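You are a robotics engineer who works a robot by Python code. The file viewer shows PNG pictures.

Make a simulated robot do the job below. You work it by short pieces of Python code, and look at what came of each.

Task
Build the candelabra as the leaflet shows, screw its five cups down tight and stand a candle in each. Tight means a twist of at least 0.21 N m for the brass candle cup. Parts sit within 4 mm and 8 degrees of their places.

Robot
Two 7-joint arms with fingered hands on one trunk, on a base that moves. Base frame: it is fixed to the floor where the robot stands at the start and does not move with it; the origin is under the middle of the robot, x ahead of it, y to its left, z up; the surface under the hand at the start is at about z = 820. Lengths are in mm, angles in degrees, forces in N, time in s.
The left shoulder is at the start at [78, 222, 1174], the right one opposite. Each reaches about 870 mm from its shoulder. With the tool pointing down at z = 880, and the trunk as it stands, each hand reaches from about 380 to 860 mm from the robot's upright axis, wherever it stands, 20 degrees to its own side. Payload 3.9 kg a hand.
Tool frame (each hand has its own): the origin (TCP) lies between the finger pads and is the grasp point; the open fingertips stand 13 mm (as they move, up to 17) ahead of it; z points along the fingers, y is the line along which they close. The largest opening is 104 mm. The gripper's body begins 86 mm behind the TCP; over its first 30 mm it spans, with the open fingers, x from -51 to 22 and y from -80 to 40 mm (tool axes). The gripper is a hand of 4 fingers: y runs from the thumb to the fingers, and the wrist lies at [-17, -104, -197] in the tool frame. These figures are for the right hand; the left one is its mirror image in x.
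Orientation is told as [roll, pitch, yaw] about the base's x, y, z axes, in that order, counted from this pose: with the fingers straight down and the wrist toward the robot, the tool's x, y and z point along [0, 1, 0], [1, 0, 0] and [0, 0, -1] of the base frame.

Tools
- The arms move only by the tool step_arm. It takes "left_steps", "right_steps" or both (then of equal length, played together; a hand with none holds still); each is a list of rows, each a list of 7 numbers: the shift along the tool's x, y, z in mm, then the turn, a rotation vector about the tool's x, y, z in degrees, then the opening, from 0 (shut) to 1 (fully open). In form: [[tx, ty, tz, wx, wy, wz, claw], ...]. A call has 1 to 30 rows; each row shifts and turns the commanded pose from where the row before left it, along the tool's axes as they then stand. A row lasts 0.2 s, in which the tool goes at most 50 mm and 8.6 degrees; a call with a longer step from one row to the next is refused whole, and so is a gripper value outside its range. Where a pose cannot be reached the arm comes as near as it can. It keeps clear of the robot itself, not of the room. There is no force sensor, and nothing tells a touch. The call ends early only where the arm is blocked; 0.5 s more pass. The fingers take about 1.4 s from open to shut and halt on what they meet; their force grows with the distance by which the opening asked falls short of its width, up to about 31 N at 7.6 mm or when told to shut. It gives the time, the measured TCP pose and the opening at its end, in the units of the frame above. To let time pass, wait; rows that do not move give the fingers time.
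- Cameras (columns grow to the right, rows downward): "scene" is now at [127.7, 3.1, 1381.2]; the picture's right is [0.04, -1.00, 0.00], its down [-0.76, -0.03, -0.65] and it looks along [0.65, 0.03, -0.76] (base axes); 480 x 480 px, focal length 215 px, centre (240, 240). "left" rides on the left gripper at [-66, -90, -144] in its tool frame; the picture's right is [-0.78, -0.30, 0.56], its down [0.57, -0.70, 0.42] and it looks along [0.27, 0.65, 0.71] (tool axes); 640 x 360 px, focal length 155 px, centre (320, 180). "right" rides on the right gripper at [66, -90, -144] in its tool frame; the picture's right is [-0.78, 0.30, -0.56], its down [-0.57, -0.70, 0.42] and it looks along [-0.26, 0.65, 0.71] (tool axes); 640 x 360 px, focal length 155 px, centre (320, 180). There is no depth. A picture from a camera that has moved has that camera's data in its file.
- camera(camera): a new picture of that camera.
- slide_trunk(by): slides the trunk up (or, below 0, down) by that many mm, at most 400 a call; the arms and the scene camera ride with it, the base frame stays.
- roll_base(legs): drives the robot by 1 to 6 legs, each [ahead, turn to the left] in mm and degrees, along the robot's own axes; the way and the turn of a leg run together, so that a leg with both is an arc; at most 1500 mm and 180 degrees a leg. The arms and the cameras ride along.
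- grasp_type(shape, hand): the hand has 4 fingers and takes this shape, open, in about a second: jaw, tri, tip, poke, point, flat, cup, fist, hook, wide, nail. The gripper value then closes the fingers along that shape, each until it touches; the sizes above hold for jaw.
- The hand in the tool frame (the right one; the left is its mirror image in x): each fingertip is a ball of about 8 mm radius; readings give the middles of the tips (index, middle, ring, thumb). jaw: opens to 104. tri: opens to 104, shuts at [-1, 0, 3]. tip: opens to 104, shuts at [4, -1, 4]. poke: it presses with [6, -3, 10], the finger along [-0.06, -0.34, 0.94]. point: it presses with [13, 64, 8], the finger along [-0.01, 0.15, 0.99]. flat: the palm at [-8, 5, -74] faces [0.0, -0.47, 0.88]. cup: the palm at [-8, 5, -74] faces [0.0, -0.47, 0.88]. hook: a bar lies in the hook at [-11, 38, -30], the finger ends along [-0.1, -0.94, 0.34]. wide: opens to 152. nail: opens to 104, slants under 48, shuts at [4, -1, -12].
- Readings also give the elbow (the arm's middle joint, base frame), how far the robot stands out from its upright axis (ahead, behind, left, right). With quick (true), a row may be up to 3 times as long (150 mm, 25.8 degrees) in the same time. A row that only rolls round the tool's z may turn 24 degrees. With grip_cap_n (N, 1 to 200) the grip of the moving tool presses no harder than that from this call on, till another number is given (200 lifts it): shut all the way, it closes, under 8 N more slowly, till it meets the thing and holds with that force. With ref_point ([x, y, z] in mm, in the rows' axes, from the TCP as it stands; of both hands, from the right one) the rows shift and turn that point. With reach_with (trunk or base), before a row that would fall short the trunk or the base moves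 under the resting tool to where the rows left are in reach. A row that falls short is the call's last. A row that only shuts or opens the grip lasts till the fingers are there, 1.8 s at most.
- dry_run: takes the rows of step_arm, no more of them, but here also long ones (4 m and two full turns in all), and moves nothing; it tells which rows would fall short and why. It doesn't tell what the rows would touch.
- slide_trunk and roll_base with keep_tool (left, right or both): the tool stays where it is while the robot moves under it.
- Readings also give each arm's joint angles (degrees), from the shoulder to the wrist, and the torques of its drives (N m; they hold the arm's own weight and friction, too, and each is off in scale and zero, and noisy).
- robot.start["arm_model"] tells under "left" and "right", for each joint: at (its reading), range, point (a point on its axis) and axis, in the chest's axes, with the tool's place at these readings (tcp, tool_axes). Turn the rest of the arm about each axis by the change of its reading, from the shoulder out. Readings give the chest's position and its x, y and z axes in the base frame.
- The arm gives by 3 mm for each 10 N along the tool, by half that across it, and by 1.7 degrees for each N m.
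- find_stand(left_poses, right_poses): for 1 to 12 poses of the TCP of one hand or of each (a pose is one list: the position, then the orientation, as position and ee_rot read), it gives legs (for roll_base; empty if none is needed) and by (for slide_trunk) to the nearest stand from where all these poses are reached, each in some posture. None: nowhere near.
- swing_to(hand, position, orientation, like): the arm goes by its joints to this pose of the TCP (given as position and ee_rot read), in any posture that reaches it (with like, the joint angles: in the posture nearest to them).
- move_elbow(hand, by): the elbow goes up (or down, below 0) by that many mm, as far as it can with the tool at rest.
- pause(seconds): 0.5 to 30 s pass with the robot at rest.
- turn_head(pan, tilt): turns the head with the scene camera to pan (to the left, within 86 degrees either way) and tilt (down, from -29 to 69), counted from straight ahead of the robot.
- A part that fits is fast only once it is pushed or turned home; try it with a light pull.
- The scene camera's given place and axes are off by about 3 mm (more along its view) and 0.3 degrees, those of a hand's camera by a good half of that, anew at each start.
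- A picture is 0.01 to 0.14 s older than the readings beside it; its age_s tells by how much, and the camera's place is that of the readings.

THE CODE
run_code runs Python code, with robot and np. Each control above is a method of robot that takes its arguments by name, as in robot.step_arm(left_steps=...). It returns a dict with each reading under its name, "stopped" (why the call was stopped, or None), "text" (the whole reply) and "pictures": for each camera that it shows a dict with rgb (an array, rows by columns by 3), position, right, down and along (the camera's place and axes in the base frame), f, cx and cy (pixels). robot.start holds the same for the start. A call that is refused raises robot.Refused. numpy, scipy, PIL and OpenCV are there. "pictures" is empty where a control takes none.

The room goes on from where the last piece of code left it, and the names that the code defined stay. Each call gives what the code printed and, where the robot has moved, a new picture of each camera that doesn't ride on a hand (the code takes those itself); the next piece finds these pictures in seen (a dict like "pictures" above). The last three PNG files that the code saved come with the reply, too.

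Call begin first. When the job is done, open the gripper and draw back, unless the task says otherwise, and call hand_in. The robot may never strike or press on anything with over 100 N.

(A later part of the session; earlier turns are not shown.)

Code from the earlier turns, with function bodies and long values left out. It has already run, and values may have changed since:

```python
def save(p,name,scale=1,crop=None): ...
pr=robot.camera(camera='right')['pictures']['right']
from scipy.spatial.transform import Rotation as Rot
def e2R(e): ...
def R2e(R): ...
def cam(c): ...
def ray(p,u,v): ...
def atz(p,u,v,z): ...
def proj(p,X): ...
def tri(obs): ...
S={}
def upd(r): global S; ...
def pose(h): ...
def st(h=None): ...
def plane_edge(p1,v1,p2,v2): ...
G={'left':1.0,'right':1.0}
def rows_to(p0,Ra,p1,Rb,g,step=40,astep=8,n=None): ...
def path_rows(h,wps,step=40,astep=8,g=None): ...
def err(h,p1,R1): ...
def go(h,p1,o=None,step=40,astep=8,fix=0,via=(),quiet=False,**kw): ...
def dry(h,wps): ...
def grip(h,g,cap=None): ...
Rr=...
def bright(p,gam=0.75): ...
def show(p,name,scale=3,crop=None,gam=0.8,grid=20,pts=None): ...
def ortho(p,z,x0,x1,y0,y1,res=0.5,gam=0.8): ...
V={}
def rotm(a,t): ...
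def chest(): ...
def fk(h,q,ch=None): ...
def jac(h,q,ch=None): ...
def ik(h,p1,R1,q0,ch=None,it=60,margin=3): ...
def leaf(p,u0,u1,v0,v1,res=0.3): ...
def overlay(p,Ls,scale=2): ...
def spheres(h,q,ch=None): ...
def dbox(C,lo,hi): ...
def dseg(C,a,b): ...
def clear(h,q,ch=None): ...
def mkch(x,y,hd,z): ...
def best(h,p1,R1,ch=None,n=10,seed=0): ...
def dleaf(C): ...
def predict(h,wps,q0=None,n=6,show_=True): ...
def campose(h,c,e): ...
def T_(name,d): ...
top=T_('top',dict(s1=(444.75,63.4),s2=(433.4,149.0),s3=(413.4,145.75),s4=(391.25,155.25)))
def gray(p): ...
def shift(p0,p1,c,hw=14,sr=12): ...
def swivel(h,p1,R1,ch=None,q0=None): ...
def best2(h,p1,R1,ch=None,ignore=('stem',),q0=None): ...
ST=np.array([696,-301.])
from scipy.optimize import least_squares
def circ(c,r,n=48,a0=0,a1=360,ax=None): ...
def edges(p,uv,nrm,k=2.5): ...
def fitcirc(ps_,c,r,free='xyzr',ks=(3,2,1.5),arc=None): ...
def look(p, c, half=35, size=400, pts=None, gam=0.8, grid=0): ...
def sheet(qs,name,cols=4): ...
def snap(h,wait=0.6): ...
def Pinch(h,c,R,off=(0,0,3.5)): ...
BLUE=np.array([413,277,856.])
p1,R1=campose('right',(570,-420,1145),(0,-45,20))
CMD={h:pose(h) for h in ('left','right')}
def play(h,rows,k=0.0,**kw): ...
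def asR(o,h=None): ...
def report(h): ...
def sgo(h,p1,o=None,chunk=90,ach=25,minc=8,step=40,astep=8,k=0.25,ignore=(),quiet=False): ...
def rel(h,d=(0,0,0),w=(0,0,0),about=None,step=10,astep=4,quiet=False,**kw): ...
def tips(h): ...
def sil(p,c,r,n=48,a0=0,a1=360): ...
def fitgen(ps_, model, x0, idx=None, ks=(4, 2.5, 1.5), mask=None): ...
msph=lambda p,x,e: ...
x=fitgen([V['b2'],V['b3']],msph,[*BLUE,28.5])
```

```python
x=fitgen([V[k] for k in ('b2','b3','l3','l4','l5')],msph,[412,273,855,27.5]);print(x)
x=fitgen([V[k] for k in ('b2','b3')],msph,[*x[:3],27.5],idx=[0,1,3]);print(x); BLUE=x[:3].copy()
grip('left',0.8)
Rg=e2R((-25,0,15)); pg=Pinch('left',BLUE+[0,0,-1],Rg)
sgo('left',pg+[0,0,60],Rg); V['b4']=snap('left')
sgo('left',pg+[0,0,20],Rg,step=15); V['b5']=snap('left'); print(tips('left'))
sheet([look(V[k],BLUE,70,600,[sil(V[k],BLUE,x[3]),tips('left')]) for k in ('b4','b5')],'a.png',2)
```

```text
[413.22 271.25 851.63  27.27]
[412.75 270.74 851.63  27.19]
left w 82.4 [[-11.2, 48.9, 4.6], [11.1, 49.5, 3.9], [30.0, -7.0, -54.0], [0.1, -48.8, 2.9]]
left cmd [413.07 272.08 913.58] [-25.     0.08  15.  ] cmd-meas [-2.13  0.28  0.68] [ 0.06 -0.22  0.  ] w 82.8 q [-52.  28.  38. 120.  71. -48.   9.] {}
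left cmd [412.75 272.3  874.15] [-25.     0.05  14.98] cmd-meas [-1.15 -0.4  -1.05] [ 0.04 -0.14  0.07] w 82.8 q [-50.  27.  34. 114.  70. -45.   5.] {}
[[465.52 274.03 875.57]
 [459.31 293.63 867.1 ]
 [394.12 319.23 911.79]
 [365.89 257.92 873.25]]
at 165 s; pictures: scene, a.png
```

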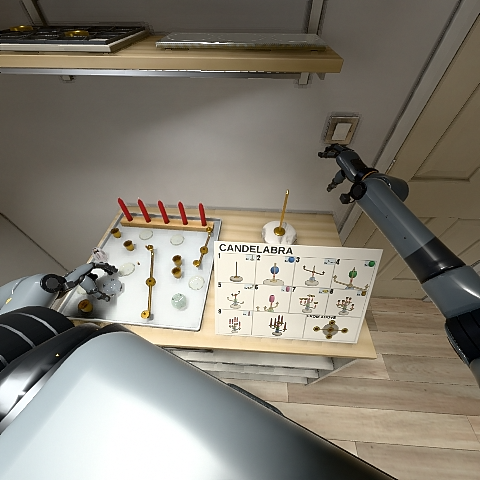

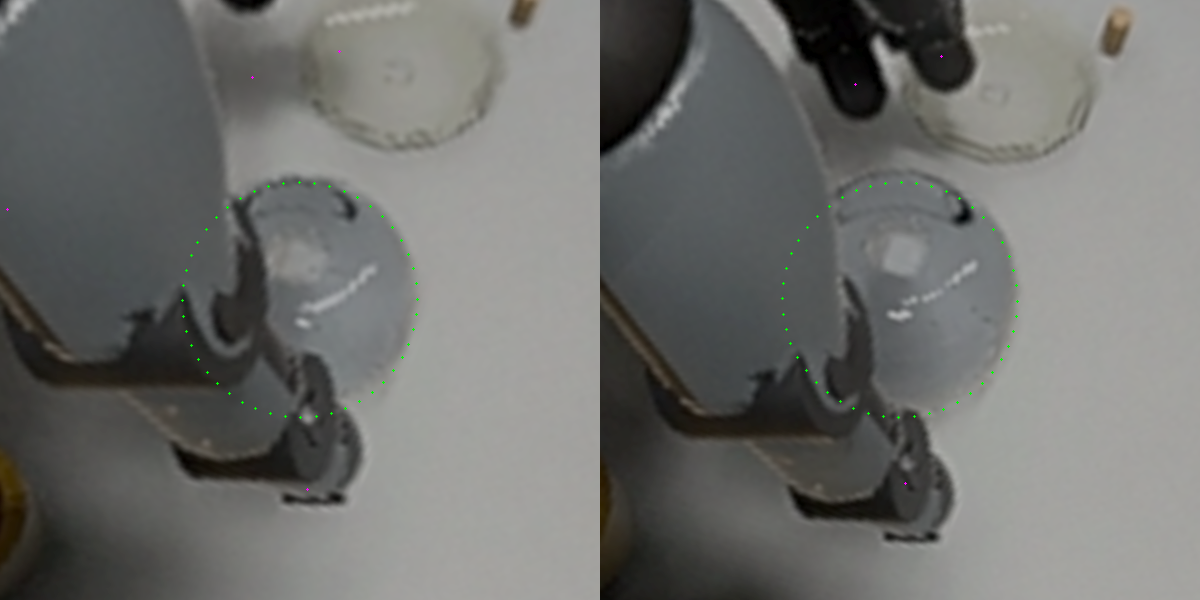

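```python
sgo('left',pg+[0,0,2.5],Rg,step=8); V['b6']=snap('left')
grip('left',0.6); grip('left',0.0,cap=14); V['b7']=snap('left'); print(tips('left'))
rel('left',(0,0,30),step=8); V['b8']=snap('left'); print(S['left_fingertips'])
sheet([look(V[k],BLUE+[0,0,dz],60,500,sil(V[k],BLUE+[0,0,dz],x[3])) for k,dz in (('b6',0),('b7',0),('b8',30))],'a.png',3)
```

```text
left cmd [412.45 272.15 856.2 ] [-25.     0.07  15.  ] cmd-meas [-0.25  0.05  0.3 ] [ 0.06 -0.22  0.  ] w 82.8 q [-48.  26.  33. 112.  70. -44.   3.] {}
left w 59.7 [[-9.9, 37.7, 3.9], [10.2, 37.5, 3.0], [30.0, -7.0, -54.0], [0.4, -39.4, 3.0]]
left w 48.2 [[-9.7, 31.3, 3.9], [11.5, 33.0, 2.9], [30.1, -7.2, -56.3], [0.3, -32.3, 3.3]]
[[445.84 270.22 856.7 ]
 [442.11 288.98 847.46]
 [392.44 321.62 899.8 ]
 [381.98 262.75 853.35]]
left cmd [412.45 272.15 886.2 ] [-25.     0.07  15.  ] cmd-meas [ 0.05  0.35 -1.1 ] [ 0.01 -0.02 -0.1 ] w 45.1 q [-50.  27.  36. 116.  70. -46.   6.] {}
[[-9.7, 31.3, 3.9], [11.5, 32.6, 4.2], [29.9, -4.0, -64.8], [0.3, -32.3, 3.3]]
at 171 s; pictures: scene, a.png
```

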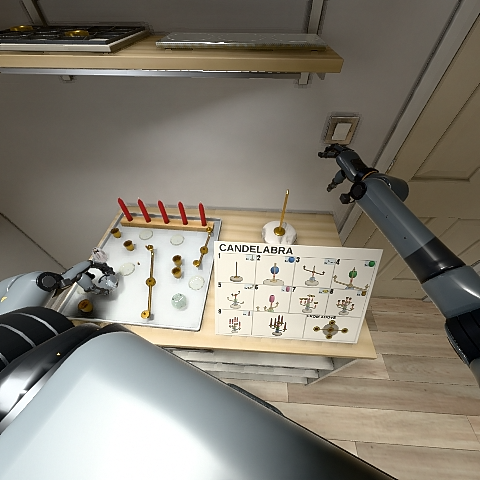

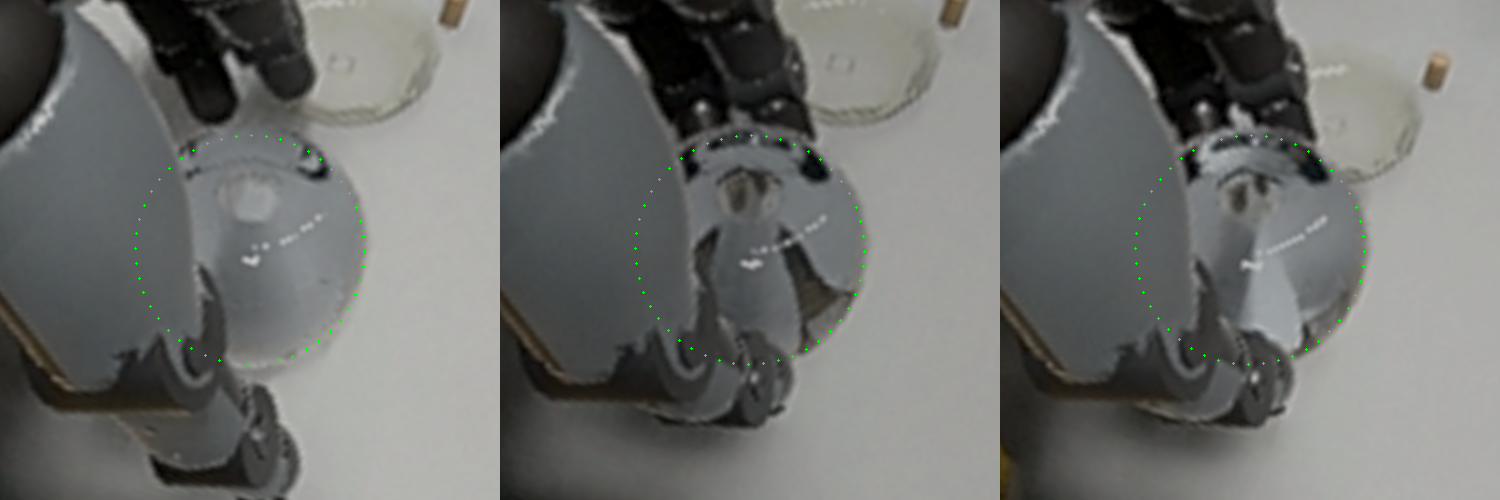

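```python
OFF=np.array([0,0,4.5])
sgo('left',[430,272,1000],[-25,0,15],quiet=True)
sgo('left',[560,100,1090],[-25,0,-5],quiet=True)
sgo('left',[670,-180,1120],[-25,0,-30])
r=upd(robot.move_elbow(hand='left',by=60)); st('left')
Rp=e2R((-25,0,-30))
sgo('left',Pinch('left',[*ST,1062+28+14],Rp,OFF),Rp,step=20)
def both(c,half=50,size=600,name='a.png',pts=None,wait=0.6,extra=()):
    global PL,PR
    PL=snap('left',wait);PR=cam('right')
    f=(lambda p:pts(p)) if callable(pts) else (lambda p:pts)
    qs=[look(p,c,half,size,f(p)) for p in (PL,PR,*extra)];sheet(qs,name,len(qs));return qs
def held(h='left',off=None): p,R=pose(h); return p+R@(OFF if off is None else off)
qs=both([*ST,1080],60,700,pts=lambda p:[sil(p,held(),27),top])
```

```text
left cmd [ 669.7  -179.65 1120.03] [-25.     0.02 -30.02] cmd-meas [ 0.9  -1.05 -0.07] [-0.04 -0.06  0.07] w 44.9 q [ 36.  56. -20. 100.  72. -67.  31.] {'shelf': (38, 3)}
left [ 669.9 -180.6 1119.3] [-25.    0.1 -30. ] w 44.9 q [ 43.6  69.  -34.6 100.6  82.8 -55.9  34.1] el [ 366.2  188.8 1243.6]
t 180.9 chest [-22.2, -160.2, 1289.8] base [-27.8, -158.0, -21.4]
left cmd [ 696.84 -299.39 1108.01] [-25.     0.   -30.03] cmd-meas [0.34 0.11 0.21] [ 0.   -0.    0.08] w 44.9 q [ 57.  49. -44.  84.  72. -57.  39.] {}
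at 185 s; pictures: scene, a.png
```

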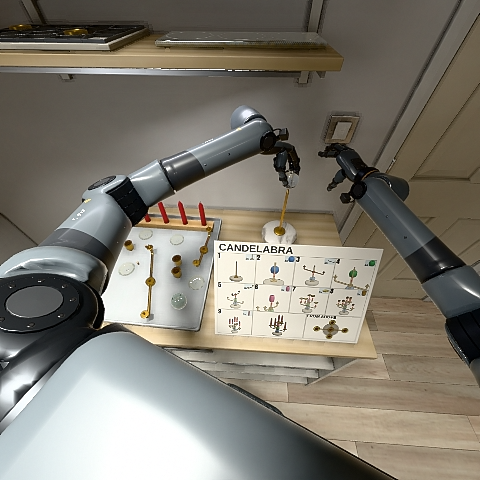

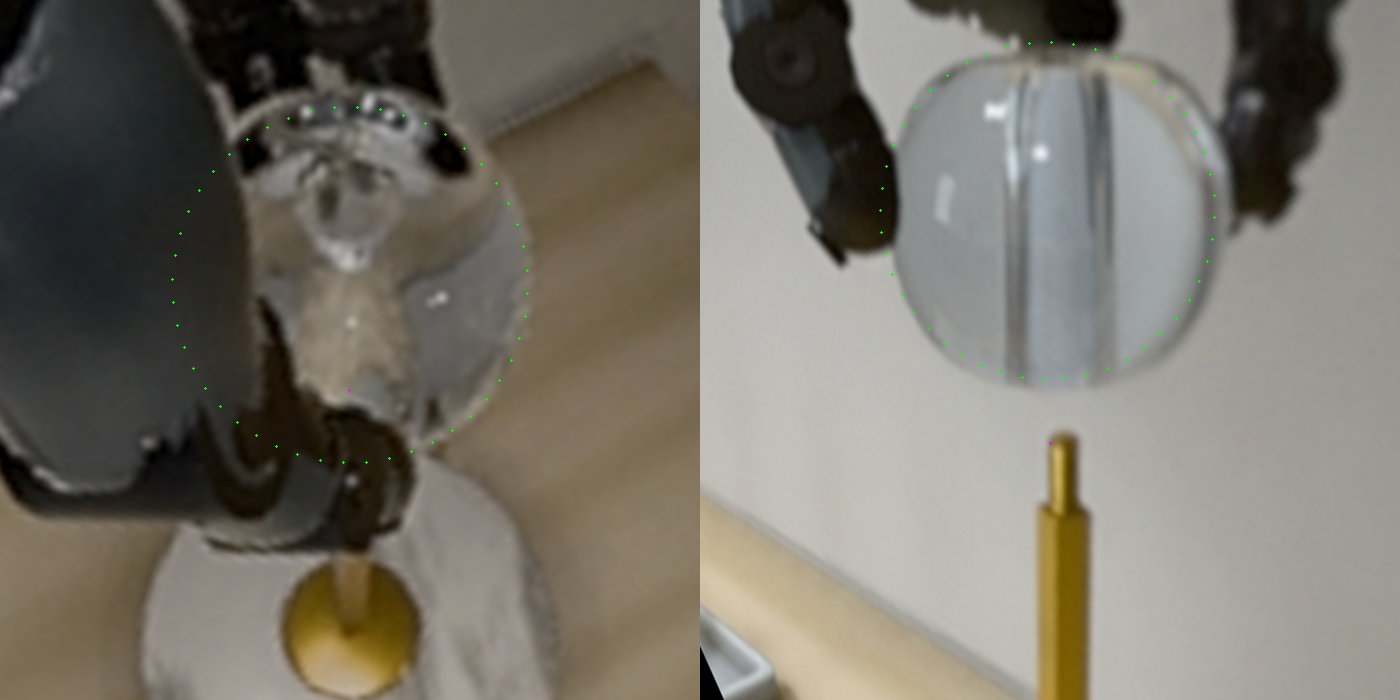

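```python
rel('left',(0.5,-0.5,-22),step=5); qa=both([*ST,1070],60,500)
rel('left',(0,0,-25),step=5); qb=both([*ST,1060],60,500)
sheet(qa+qb,'a.png',4); print(S['left_fingertips'])
predict('left',[(Pinch('left',[*ST,z],Rp,OFF),Rp) for z in (1000,940,878)])
```

```text
left cmd [ 697.34 -299.89 1086.01] [-25.     0.   -30.03] cmd-meas [-0.76 -0.99 -0.69] [-0.1  -0.17 -0.02] w 44.9 q [ 56.  48. -45.  84.  70. -55.  38.] {}
left cmd [ 697.34 -299.89 1061.01] [-25.     0.   -30.03] cmd-meas [ 0.54  0.21 -1.19] [-0.19 -0.12  0.08] w 44.9 q [ 54.  48. -46.  83.  70. -52.  38.] {}
[[-10.3, 31.1, 4.2], [11.5, 32.6, 4.2], [29.9, -4.0, -64.8], [0.8, -31.0, 3.3]]
   [ 696.95 -299.35 1004.08] True [ 51.  45. -48.  79.  68. -47.  36.] {'stem': (9, 4)}
   [ 696.95 -299.35  944.08] True [ 48.  41. -51.  73.  67. -41.  32.] {'leaf': (32, 1), 'stem': (6, 4)}
   [ 696.95 -299.35  882.08] True [ 47.  35. -53.  63.  69. -35.  25.] {'leaf': (3, 1), 'stem': (6, 4)}
at 189 s; pictures: scene, a.png
```

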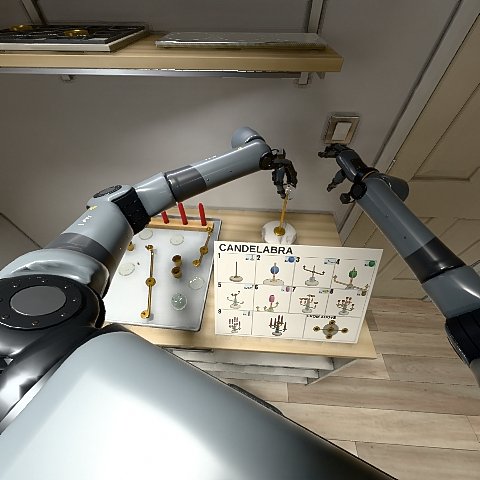

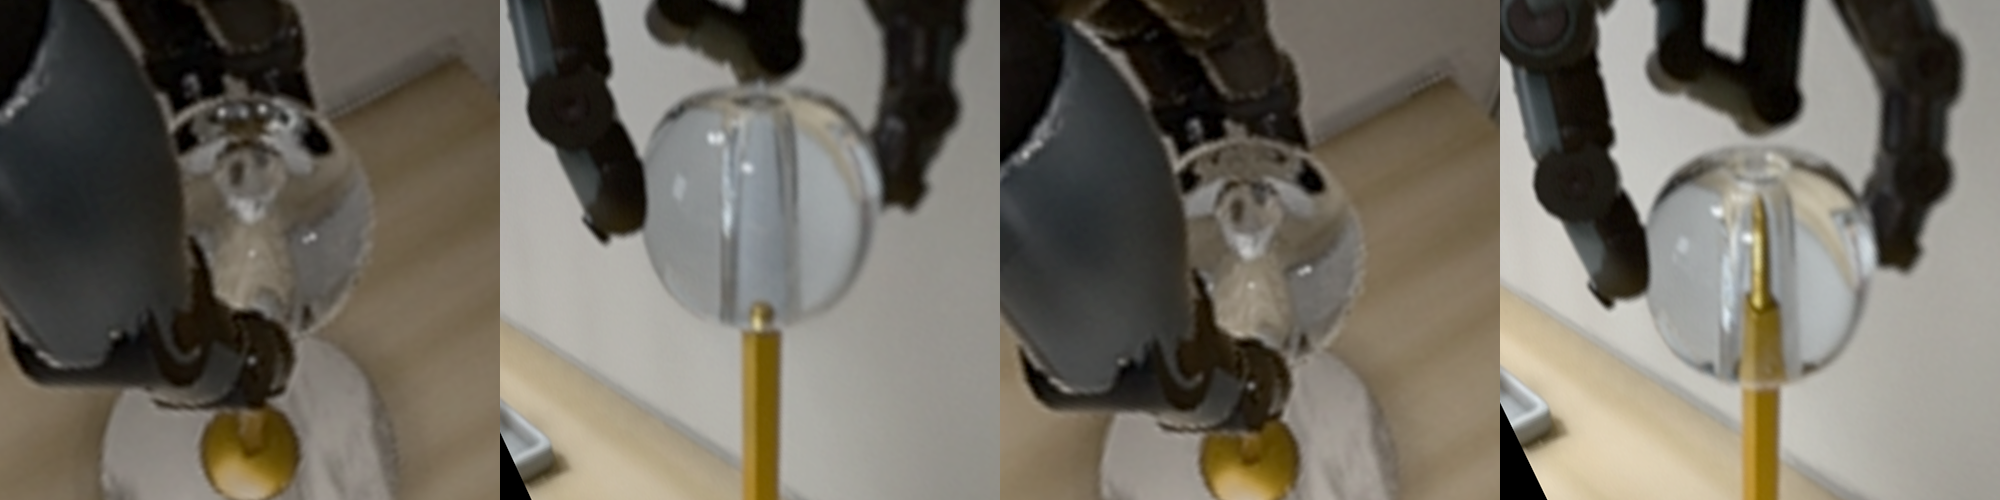

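```python
r=upd(robot.move_elbow(hand='left',by=45)); st('left')
rel('left',(0,0,-55),step=10); qa=both([*ST,1040],70,500)
predict('left',[(Pinch('left',[*ST,z],Rp,OFF),Rp) for z in (940,878)])
sheet(qa,'a.png',2); show(PL,'b.png',2)
```

```text
left [ 696.9 -300.1 1062.7] [-25.    0.  -30.1] w 44.8 q [ 61.9  53.7 -59.8  83.7  77.2 -44.5  40.9] el [ 413.7   95.3 1247.2]
t 189.4 chest [-21.3, -160.3, 1292.9] base [-27.8, -158.0, -21.4]
left cmd [ 697.34 -299.89 1006.01] [-25.     0.   -30.03] cmd-meas [-0.06  1.31  0.11] [ 0.   -0.    0.08] w 44.1 q [ 58.  50. -61.  80.  75. -40.  39.] {'stem': (11, 4)}
   [ 696.95 -299.35  944.08] True [ 55.  46. -63.  74.  73. -34.  36.] {'leaf': (48, 1), 'stem': (5, 4)}
   [ 696.95 -299.35  882.08] True [ 52.  39. -65.  64.  76. -29.  29.] {'leaf': (18, 1), 'stem': (6, 4)}
at 192 s; pictures: scene, a.png, b.png
```

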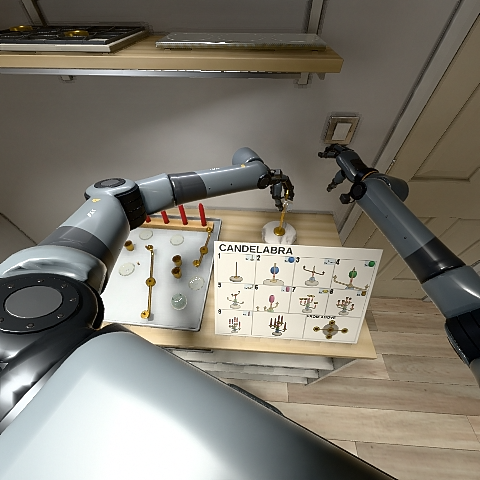

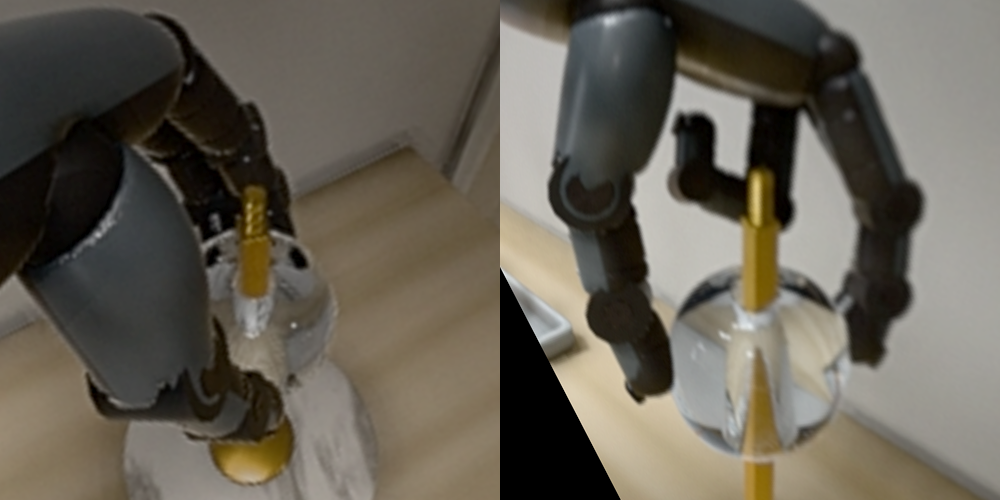

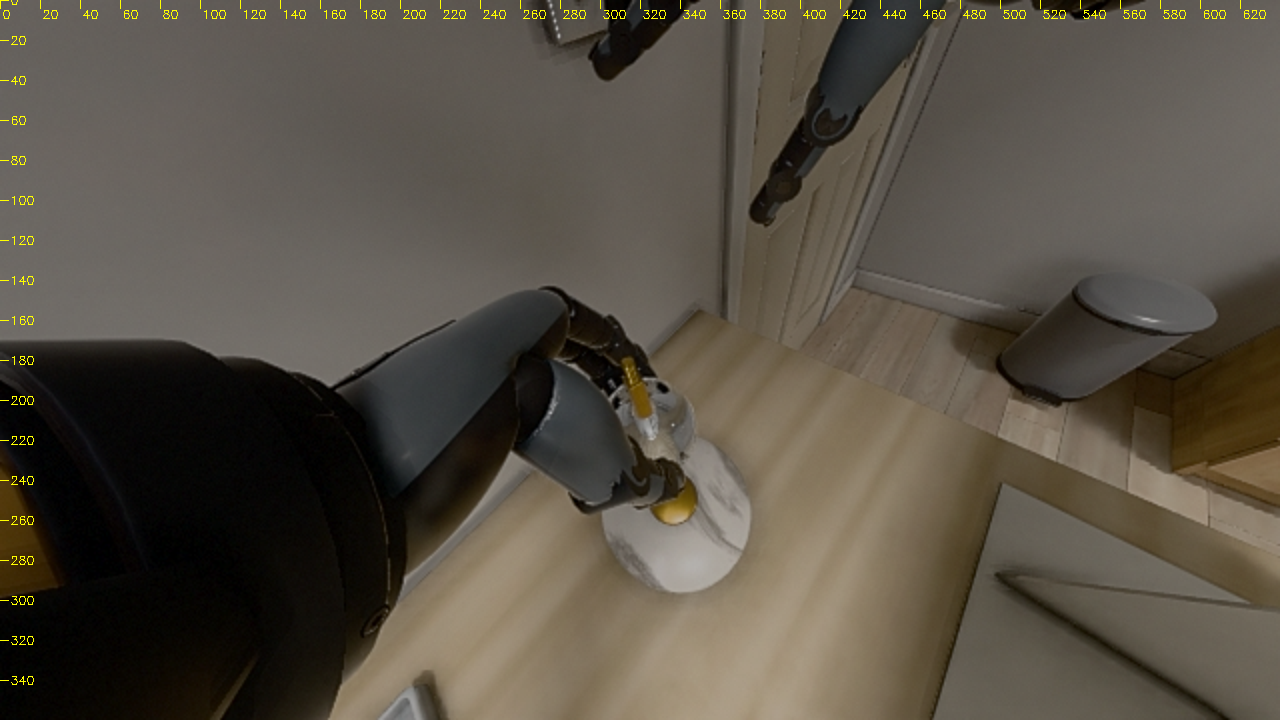

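```python
rel('left',(0,0,-55),step=10); qa=both([*ST,1020],80,500)
r=upd(robot.move_elbow(hand='left',by=35)); st('left')
predict('left',[(Pinch('left',[*ST,z],Rp,OFF),Rp) for z in (878,)])
rel('left',(0,0,-58),step=10); qb=both([*ST,880],60,500)
sheet(qa+qb,'a.png',4); print(S['left_fingertips'])
```

```text
left cmd [ 697.34 -299.89  951.01] [-25.     0.   -30.03] cmd-meas [-1.26  0.01 -0.69] [-0.19 -0.12  0.08] w 44.2 q [ 56.  46. -64.  74.  74. -35.  36.] {'stem': (6, 4)}
left [ 698.4 -300.   952. ] [-24.9   0.1 -30.1] w 44.2 q [ 64.   49.3 -78.2  74.9  81.7 -27.2  39.5] el [ 418.3   70.2 1238.7]
t 194.7 chest [-22.6, -157.7, 1292.5] base [-27.8, -158.0, -21.4]
   [ 696.95 -299.35  882.08] True [ 60.  41. -79.  63.  85. -23.  31.] {'leaf': (32, 1), 'stem': (6, 4)}
left cmd [ 697.34 -299.89  893.01] [-25.     0.   -30.03] cmd-meas [-0.96  0.11 -0.99] [-0.14 -0.04  0.18] w 44.2 q [ 60.  43. -79.  66.  84. -23.  33.] {'stem': (7, 4)}
[[-10.5, 30.2, 3.1], [10.4, 31.0, 4.6], [29.9, -4.0, -64.8], [-1.1, -31.8, 3.0]]
at 197 s; pictures: scene, a.png
```

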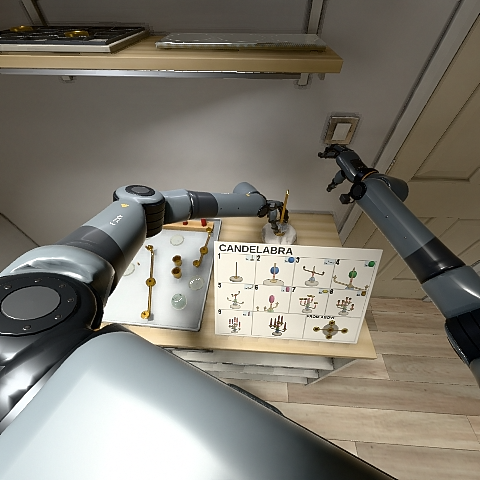

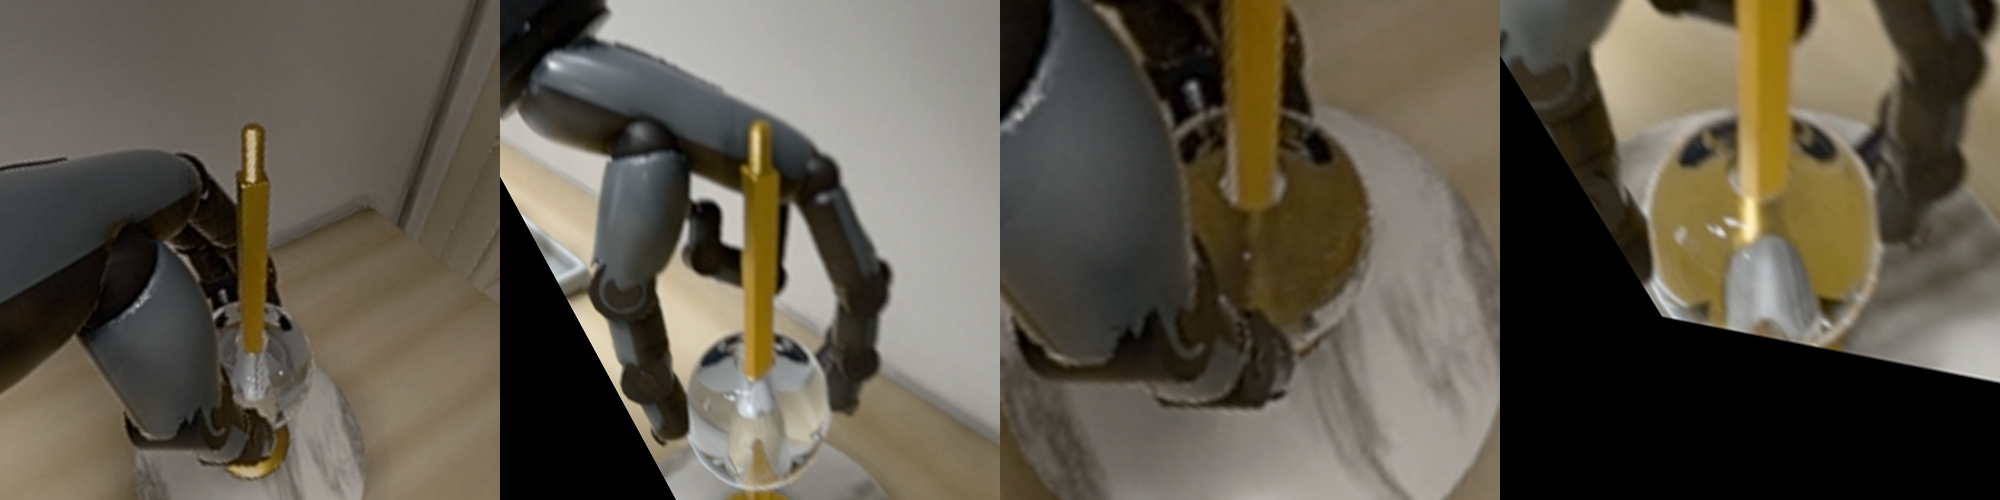

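```python
print(fitcirc([V[k] for k in ('s1','s2','s3','s4')],(696,-301,854),24))
print(fitcirc([V[k] for k in ('s1','s2','s3','s4')],(696,-301,845),70))
def tau(h,n=3):
    T=[]
    for i in range(n):
        upd(robot.pause(seconds=0.5));T.append(S[h+'_joint torques'])
    return np.mean(T,0)
def wrench(h,dt):
    J=jac(h,S[h+'_joint angles'])[0][:3]/1000;w=np.array([1,1,1,1.5,4,4,6.])
    return -np.linalg.lstsq(J.T*w[:,None],dt*w,rcond=None)[0]
rel('left',(0,0,-1.5),quiet=True);t0=tau('left');p0=cam('left');c=proj(p0,held()+[10,-10,20])
for i in range(5):
    rel('left',(0,0,-2),quiet=True);t=tau('left');print(CMD['left'][0][2].round(1),pose('left')[0],t-t0,wrench('left',t-t0),np.array(S['left_fingertips'])[[0,1,3],2])
    if wrench('left',t-t0)[2]>5: break
qb=both([*ST,880],60,500)
```

```text
(array([ 696.28, -301.13,  858.01,   23.95]), 0.2625796796329538)
(array([ 696.6 , -301.21,  842.29,   72.  ]), 0.23782066709412059)
889.5 [ 698.3 -299.6  891.8] [-2.13  0.28 -1.5  -0.19  0.03 -0.48 -0.07] [ 0.41 -0.91  2.58] [4.  3.1 2.6]
887.5 [ 697.8 -299.6  891.9] [-4.55 -0.85 -2.99  0.02  0.14 -0.9  -0.17] [0.32 0.21 6.96] [4.  4.1 2.6]
at 203 s; pictures: scene, a.png
```

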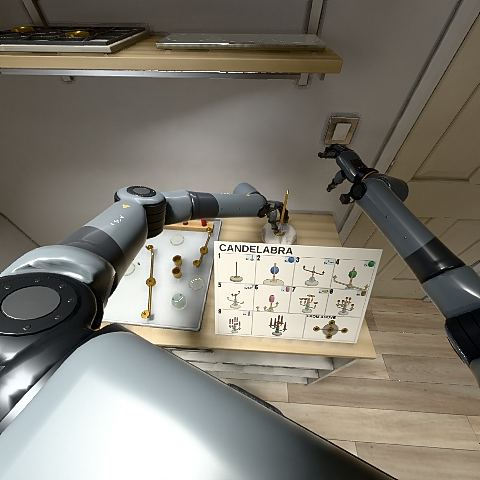

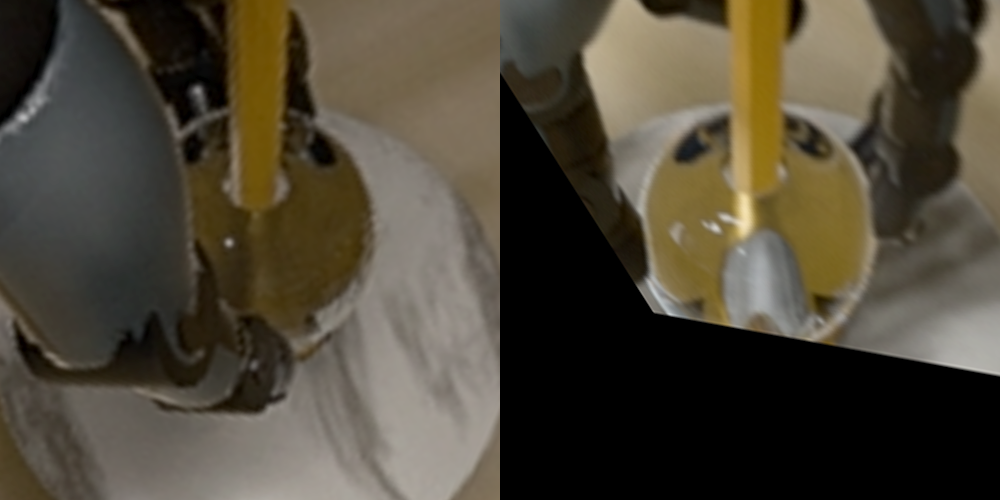

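```python
rel('left',(0,0,2.5),quiet=True); grip('left',0.8)
p,R=CMD['left']; rel('left',-R[:,2]*80,step=20)
sgo('left',[720,-170,1050],[-20,0,-25]); V['c1']=snap('left'); PR=cam('right')
sheet([look(V['c1'],[*ST,900],90,600),look(PR,[*ST,930],90,600)],'a.png',2)
upd(robot.grasp_type(shape='tip',hand='left')); G['left']=1
sgo('left',[640,60,1060],[-15,0,0],quiet=True)
sgo('left',[520,220,960],[0,0,20]); V['a1']=snap('left')
show(V['a1'],'b.png',2)
```

```text
left w 84.7 [[-10.6, 49.3, 4.0], [11.3, 49.3, 4.5], [29.9, -7.6, -57.0], [0.2, -49.6, 3.0]]
left cmd [ 714.26 -270.62  962.51] [-25.     0.   -30.03] cmd-meas [-0.34 -0.32 -1.19] [ 0.05  0.09 -0.12] w 84.7 q [ 64.  52. -76.  74.  89. -29.  31.] {'stem': (38, 4)}
left cmd [ 720.27 -169.9  1050.23] [-19.98  -0.1  -25.05] cmd-meas [-0.83 -0.3  -0.67] [0.06 0.3  0.15] w 85.0 q [ 67.  72. -75.  91.  87. -35.  38.] {}
left cmd [519.77 219.83 959.55] [ 0.03 -0.05 20.03] cmd-meas [0.67 0.53 1.35] [-0.12  0.12 -0.08] w 97.2 q [  42.  124. -100.  125.   10.  -28.  121.] {}
at 217 s; pictures: scene, a.png, b.png
```

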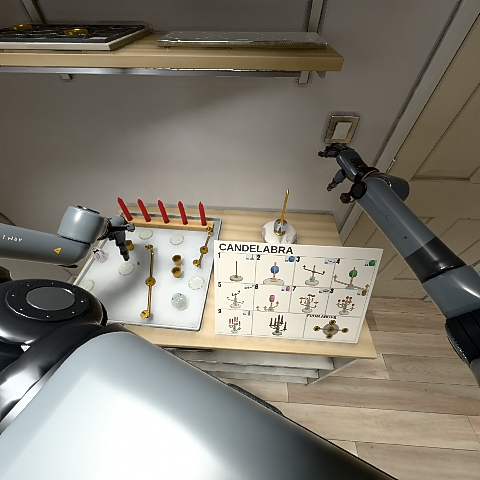

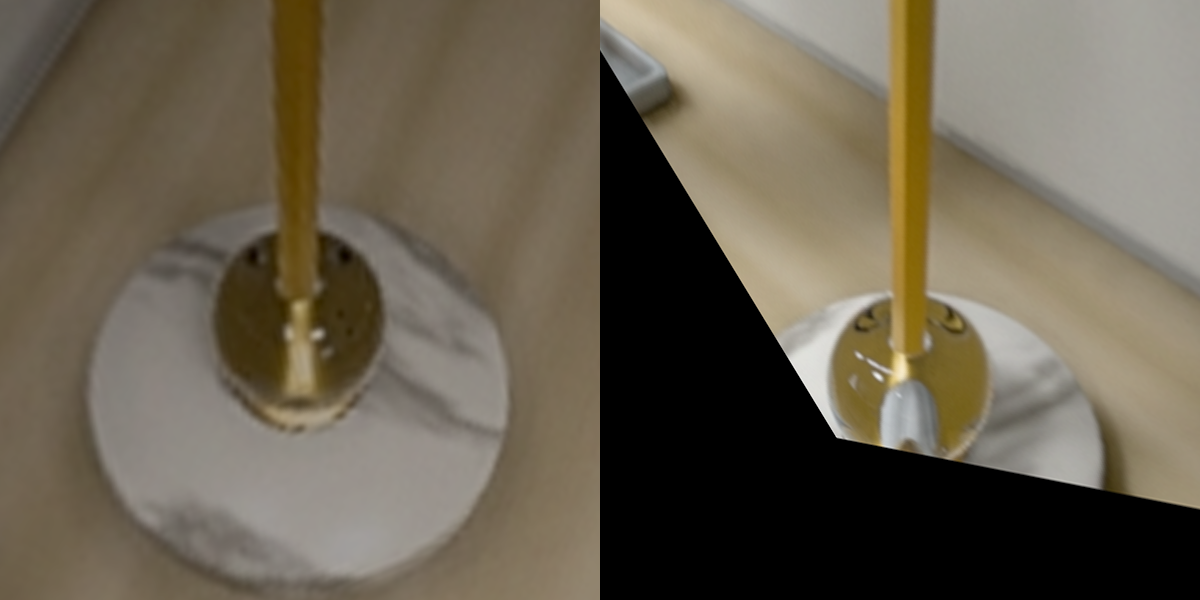

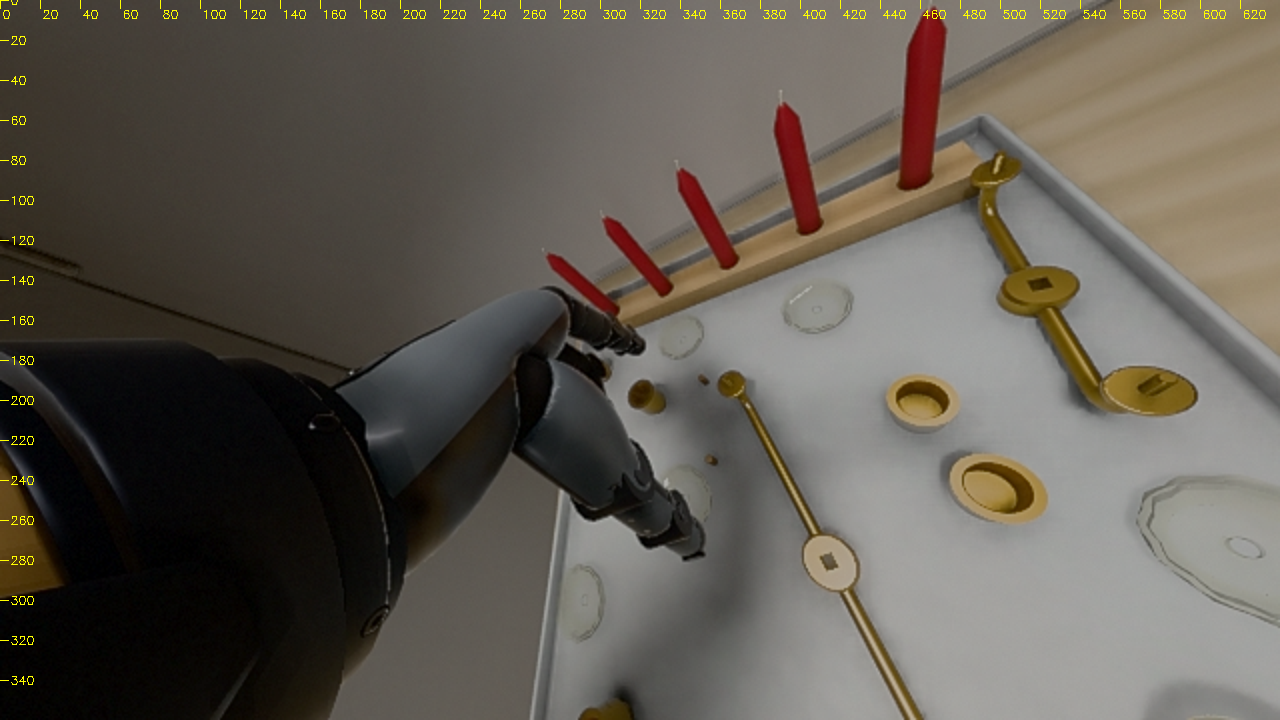

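```python
def tipR(yaw,tilt,a=(-8.6,44.4,1.0),pitch=0):
    # tool rotation such that the line thumb->index (a, tool axes) is level, heads to yaw, and the hand is tilted about it
    a=np.array(a,float);a/=np.linalg.norm(a);z=np.array([0,0,1.])-a*a[2];z/=np.linalg.norm(z);F=np.stack([np.cross(a,z),a,z],1)
    return e2R((-tilt,pitch,yaw))@F.T
TOFF=np.array([-4.3,-0.8,3.5])
mcirc=lambda p,x,e:circ(x[:3],x[3],48,e,360+e)
hL=np.array([449,158.3,842.])
Rg=tipR(-75,25); print(R2e(Rg))
predict('left',[([500,200,960],tipR(-30,15)),(hL+[0,0,100],Rg),(hL,Rg),(hL+[0,0,250],Rg),([*ST,1090],tipR(-18,25)),([*ST,925],None)])
print(dry('left',[([500,200,960],tipR(-30,15)),(hL+[0,0,100],Rg),(hL,Rg),(hL+[0,0,250],Rg),([*ST,1090],tipR(-18,25)),([*ST,925],None)]))
```

```text
[-24.8    3.48 -64.52]
   [500. 200. 960.] True [  89.  128. -144.  103.  -10.   23.  105.] {}
   [449.  158.3 942. ] True [  83.  108. -144.   90.   -8.   56.   81.] {}
   [449.  158.3 842. ] True [  65.   90. -142.   82.   17.   52.   62.] {'table': (42, 4)}
   [ 449.   158.3 1092. ] True [  93.  128. -124.   95.  -34.   76.  108.] {}
   [ 696. -301. 1090.] False [ 113.   52. -144.   85.   10.    2.  169.] {'shelf': (47, 1)}
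   [ 696. -301.  925.] False [  92.   41. -137.   72.   10.   -4.  167.] {'shelf': (54, 1), 'stem': (5, 4)}
left hand would fall short: row 5, 6 (row 5: joint 3, 7 at its end (1 is at the shoulder); short by 83.0 mm and 9.0 degrees; another posture of the arm reaches the last pose; with reach_with the robot looks for a place from which the rows are in reach)
left fingertips at the last pose, as now bent (base frame): [[752.0, -320.0, 927.0], [700.0, -272.0, 965.0], [698.0, -251.0, 964.0], [637.0, -293.0, 930.0]]
at 219 s; pictures: scene
```

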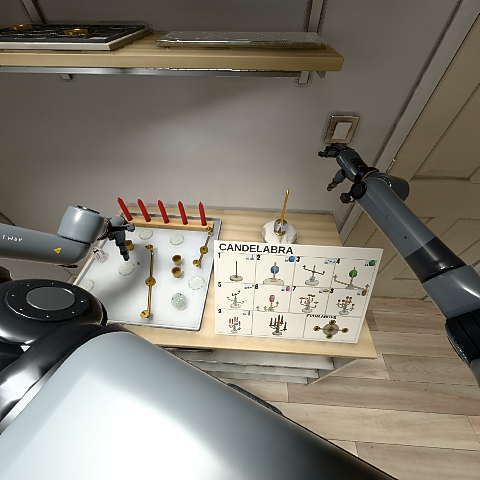

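```python
st('left'); r=upd(robot.move_elbow(hand='left',by=-170)); st('left')
W=[([500,200,960],tipR(-30,15)),(hL+[0,0,100],Rg),(hL,Rg),(hL+[0,0,250],Rg),([650,-100,1100],tipR(-30,25)),([*ST,1090],tipR(-18,25)),([*ST,925],None)]
predict('left',W); print(dry('left',W))
```

```text
left [519.1 219.1 958.3] [ 0.2 -0.1 20.1] w 97.2 q [  42.1  123.7 -100.2  124.8   10.   -27.8  121. ] el [ 196.1  274.6 1413.6]
t 217.3 chest [-22.6, -159.8, 1288.9] base [-27.8, -158.0, -21.4]
left [520.2 220.9 960.9] [ 0.2 -0.1 20.1] w 97.2 q [  92.5  129.2 -144.3  124.5   17.4  -34.7   99.3] el [ 152.4  297.3 1367.3]
t 222.9 chest [-22.4, -159.6, 1292.8] base [-27.8, -158.0, -21.4]
   [500. 200. 960.] True [  44.  122. -107.  112.   27.   20.   77.] {}
   [449.  158.3 942. ] True [ 38. 108. -97.  91.  -9.  57.  83.] {}
   [449.  158.3 842. ] True [ 32.  93. -99.  79.  -1.  53.  74.] {'table': (42, 4)}
   [ 449.   158.3 1092. ] True [ 45. 126. -88.  98. -16.  70.  97.] {}
   [ 650. -100. 1100.] True [ 114.   88. -142.   94.  -27.   22.  169.] {'shelf': (43, 3)}
   [ 696. -301. 1090.] False [ 112.   51. -144.   85.   10.    2.  169.] {'shelf': (46, 1)}
   [ 696. -301.  925.] False [  91.   41. -137.   71.   10.   -4.  166.] {'shelf': (53, 1), 'stem': (5, 4)}
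left hand would fall short: row 6, 7 (row 6: joint 3, 7 at its end (1 is at the shoulder); short by 124.0 mm and 8.0 degrees; another posture of the arm reaches the last pose; with reach_with the robot looks for a place from which the rows are in reach)
left fingertips at the last pose, as now bent (base frame): [[751.0, -322.0, 924.0], [698.0, -273.0, 962.0], [697.0, -252.0, 962.0], [636.0, -295.0, 928.0]]
at 224 s; pictures: scene
```

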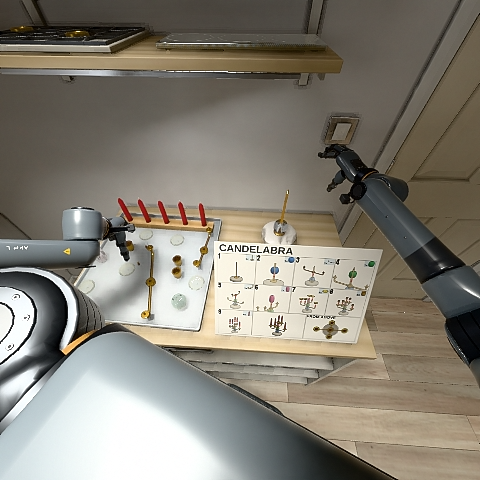

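```python
def swing(h,p1,o,like,minc=25,zmin=1000,do=True):
    R1=asR(o);q1,ok=ik(h,np.asarray(p1,float),R1,np.array(like,float));q0=np.array(S[h+'_joint angles']);w={};P=[]
    for t in np.linspace(0,1,21):
        q=q0+(q1-q0)*t;P.append(fk(h,q)[0])
        for k,v in clear(h,q).items():
            if k not in w or v[0]<w[k][0]: w[k]=v
    P=np.array(P);print('swing',ok,q1.round(0),w,P.min(0),P.max(0))
    if not ok or min(v[0] for v in w.values())<minc or P[:,2].min()<zmin: raise RuntimeError('swing unsafe')
    if do:
        upd(robot.swing_to(hand=h,position=[float(v) for v in p1],orientation=[float(v) for v in R2e(R1)],like=[float(v) for v in q1]))
        CMD[h]=(np.asarray(p1,float),R1); report(h)
sgo('left',[520,220,1080],None)
swing('left',[500,200,1060],tipR(-45,15),[-20,70,10,115,70,-40,0])
W=[(hL+[0,0,100],Rg),(hL,Rg),(hL+[0,0,250],Rg),([650,-100,1100],tipR(-30,25)),([*ST,1090],tipR(-18,25)),([*ST,925],None)]
predict('left',W); print(dry('left',W))
```

```text
left cmd [ 520.2   220.07 1080.03] [ 0.07 -0.09 20.02] cmd-meas [-0.6  -0.23 -0.07] [-0.16  0.06  0.02] w 97.0 q [  76.  141. -108.  137.   49.  -42.   75.] {}
swing True [-44.  65.  47. 112. 103. -69. -18.] {'leaf': (119, 5), 'shelf': (73, 3), 'wall': (236, 4), 'table': (234, 4), 'rack': (146, 4), 'stem': (288, 4)} [ 500.     23.5  1026.74] [ 571.4   220.18 1088.65]
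left cmd [ 500.  200. 1060.] [-14.97   1.62 -34.08] cmd-meas [ 0.2 -0.1  0.2] [-0.02 -0.09  0.02] w 97.0 q [-42.  64.  47. 112. 102. -72. -18.] {}
   [449.  158.3 942. ] True [-29.  66.  21. 100. 110. -81. -46.] {}
   [449.  158.3 842. ] True [-19.  59.   7.  88. 103. -77. -55.] {'table': (42, 4)}
   [ 449.   158.3 1092. ] True [-36.  72.  44. 107. 121. -92. -34.] {}
   [ 650. -100. 1100.] True [ 30.  82. -29. 110.  83. -51.  44.] {'shelf': (52, 3)}
   [ 696. -301. 1090.] True [ 55.  49. -48.  91.  51. -62.  73.] {'shelf': (52, 3)}
   [ 696. -301.  925.] True [ 46.  40. -56.  77.  39. -45.  74.] {'leaf': (-6, 1), 'stem': (5, 4)}
every row is in reach
left fingertips at the last pose, as now bent (base frame): [[753.0, -321.0, 924.0], [700.0, -272.0, 963.0], [698.0, -251.0, 962.0], [637.0, -294.0, 928.0]]
at 233 s; pictures: scene
```

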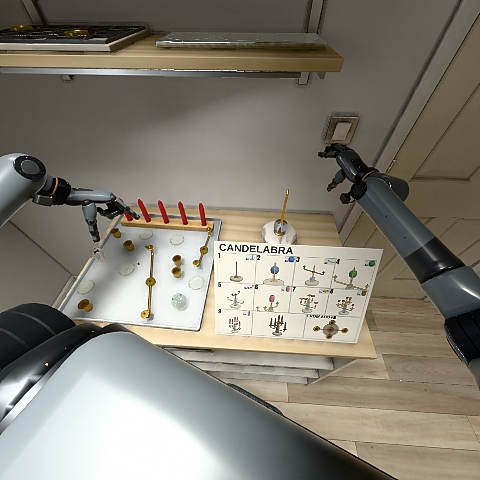

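```python
Rg=tipR(-88,25)
grip('left',0.5)
sgo('left',hL+[10,30,110],Rg); V['a2']=snap('left')
sgo('left',hL+[30,5,60],Rg); V['a3']=snap('left')
sgo('left',hL+[35,-35,60],tipR(-88,10)); V['a4']=snap('left')
for ks in (['a1','a2','a3','a4'],['a1'],['a2'],['a3'],['a4']):
    print(ks,fitgen([V[k] for k in ks],mcirc,[*hL,15],idx=[0,1,2,3] if len(ks)>1 else [0,1,3]))
sheet([look(V[k],hL,40,500,circ(hL,15)) for k in ('a1','a2','a3','a4')],'a.png'); show(V['a3'],'b.png',2)
```

```text
left w 51.8 [[-10.2, 32.5, 3.9], [11.2, -2.9, -45.7], [29.7, -7.0, -53.9], [-0.2, -34.5, 3.0]]
left cmd [459.02 188.28 952.13] [-24.8    3.41 -77.49] cmd-meas [-0.08  0.08 -0.37] [ 0.2   0.05 -0.09] w 52.1 q [-20.  69.  16.  91. 111. -92. -58.] {}
left cmd [478.55 163.22 901.9 ] [-24.88   3.41 -77.49] cmd-meas [1.35 0.22 0.3 ] [ 0.25 -0.17 -0.1 ] w 52.1 q [-10.  64.   6.  85. 106. -90. -59.] {}
left cmd [483.95 123.37 901.92] [ -9.97   0.8  -76.94] cmd-meas [ 0.15 -0.23  0.22] [-0.45  0.17 -0.13] w 52.1 q [-22.  63.  11. 103. 100. -73. -59.] {}
['a1', 'a2', 'a3', 'a4'] [449.1  159.35 840.61  14.89]
['a1'] [448.02 158.93 842.    14.28]
['a2'] [449.5  160.16 842.    14.66]
['a3'] [449.34 159.88 842.    14.84]
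['a4'] [450.04 159.5  842.    14.79]
at 242 s; pictures: scene, a.png, b.png
```

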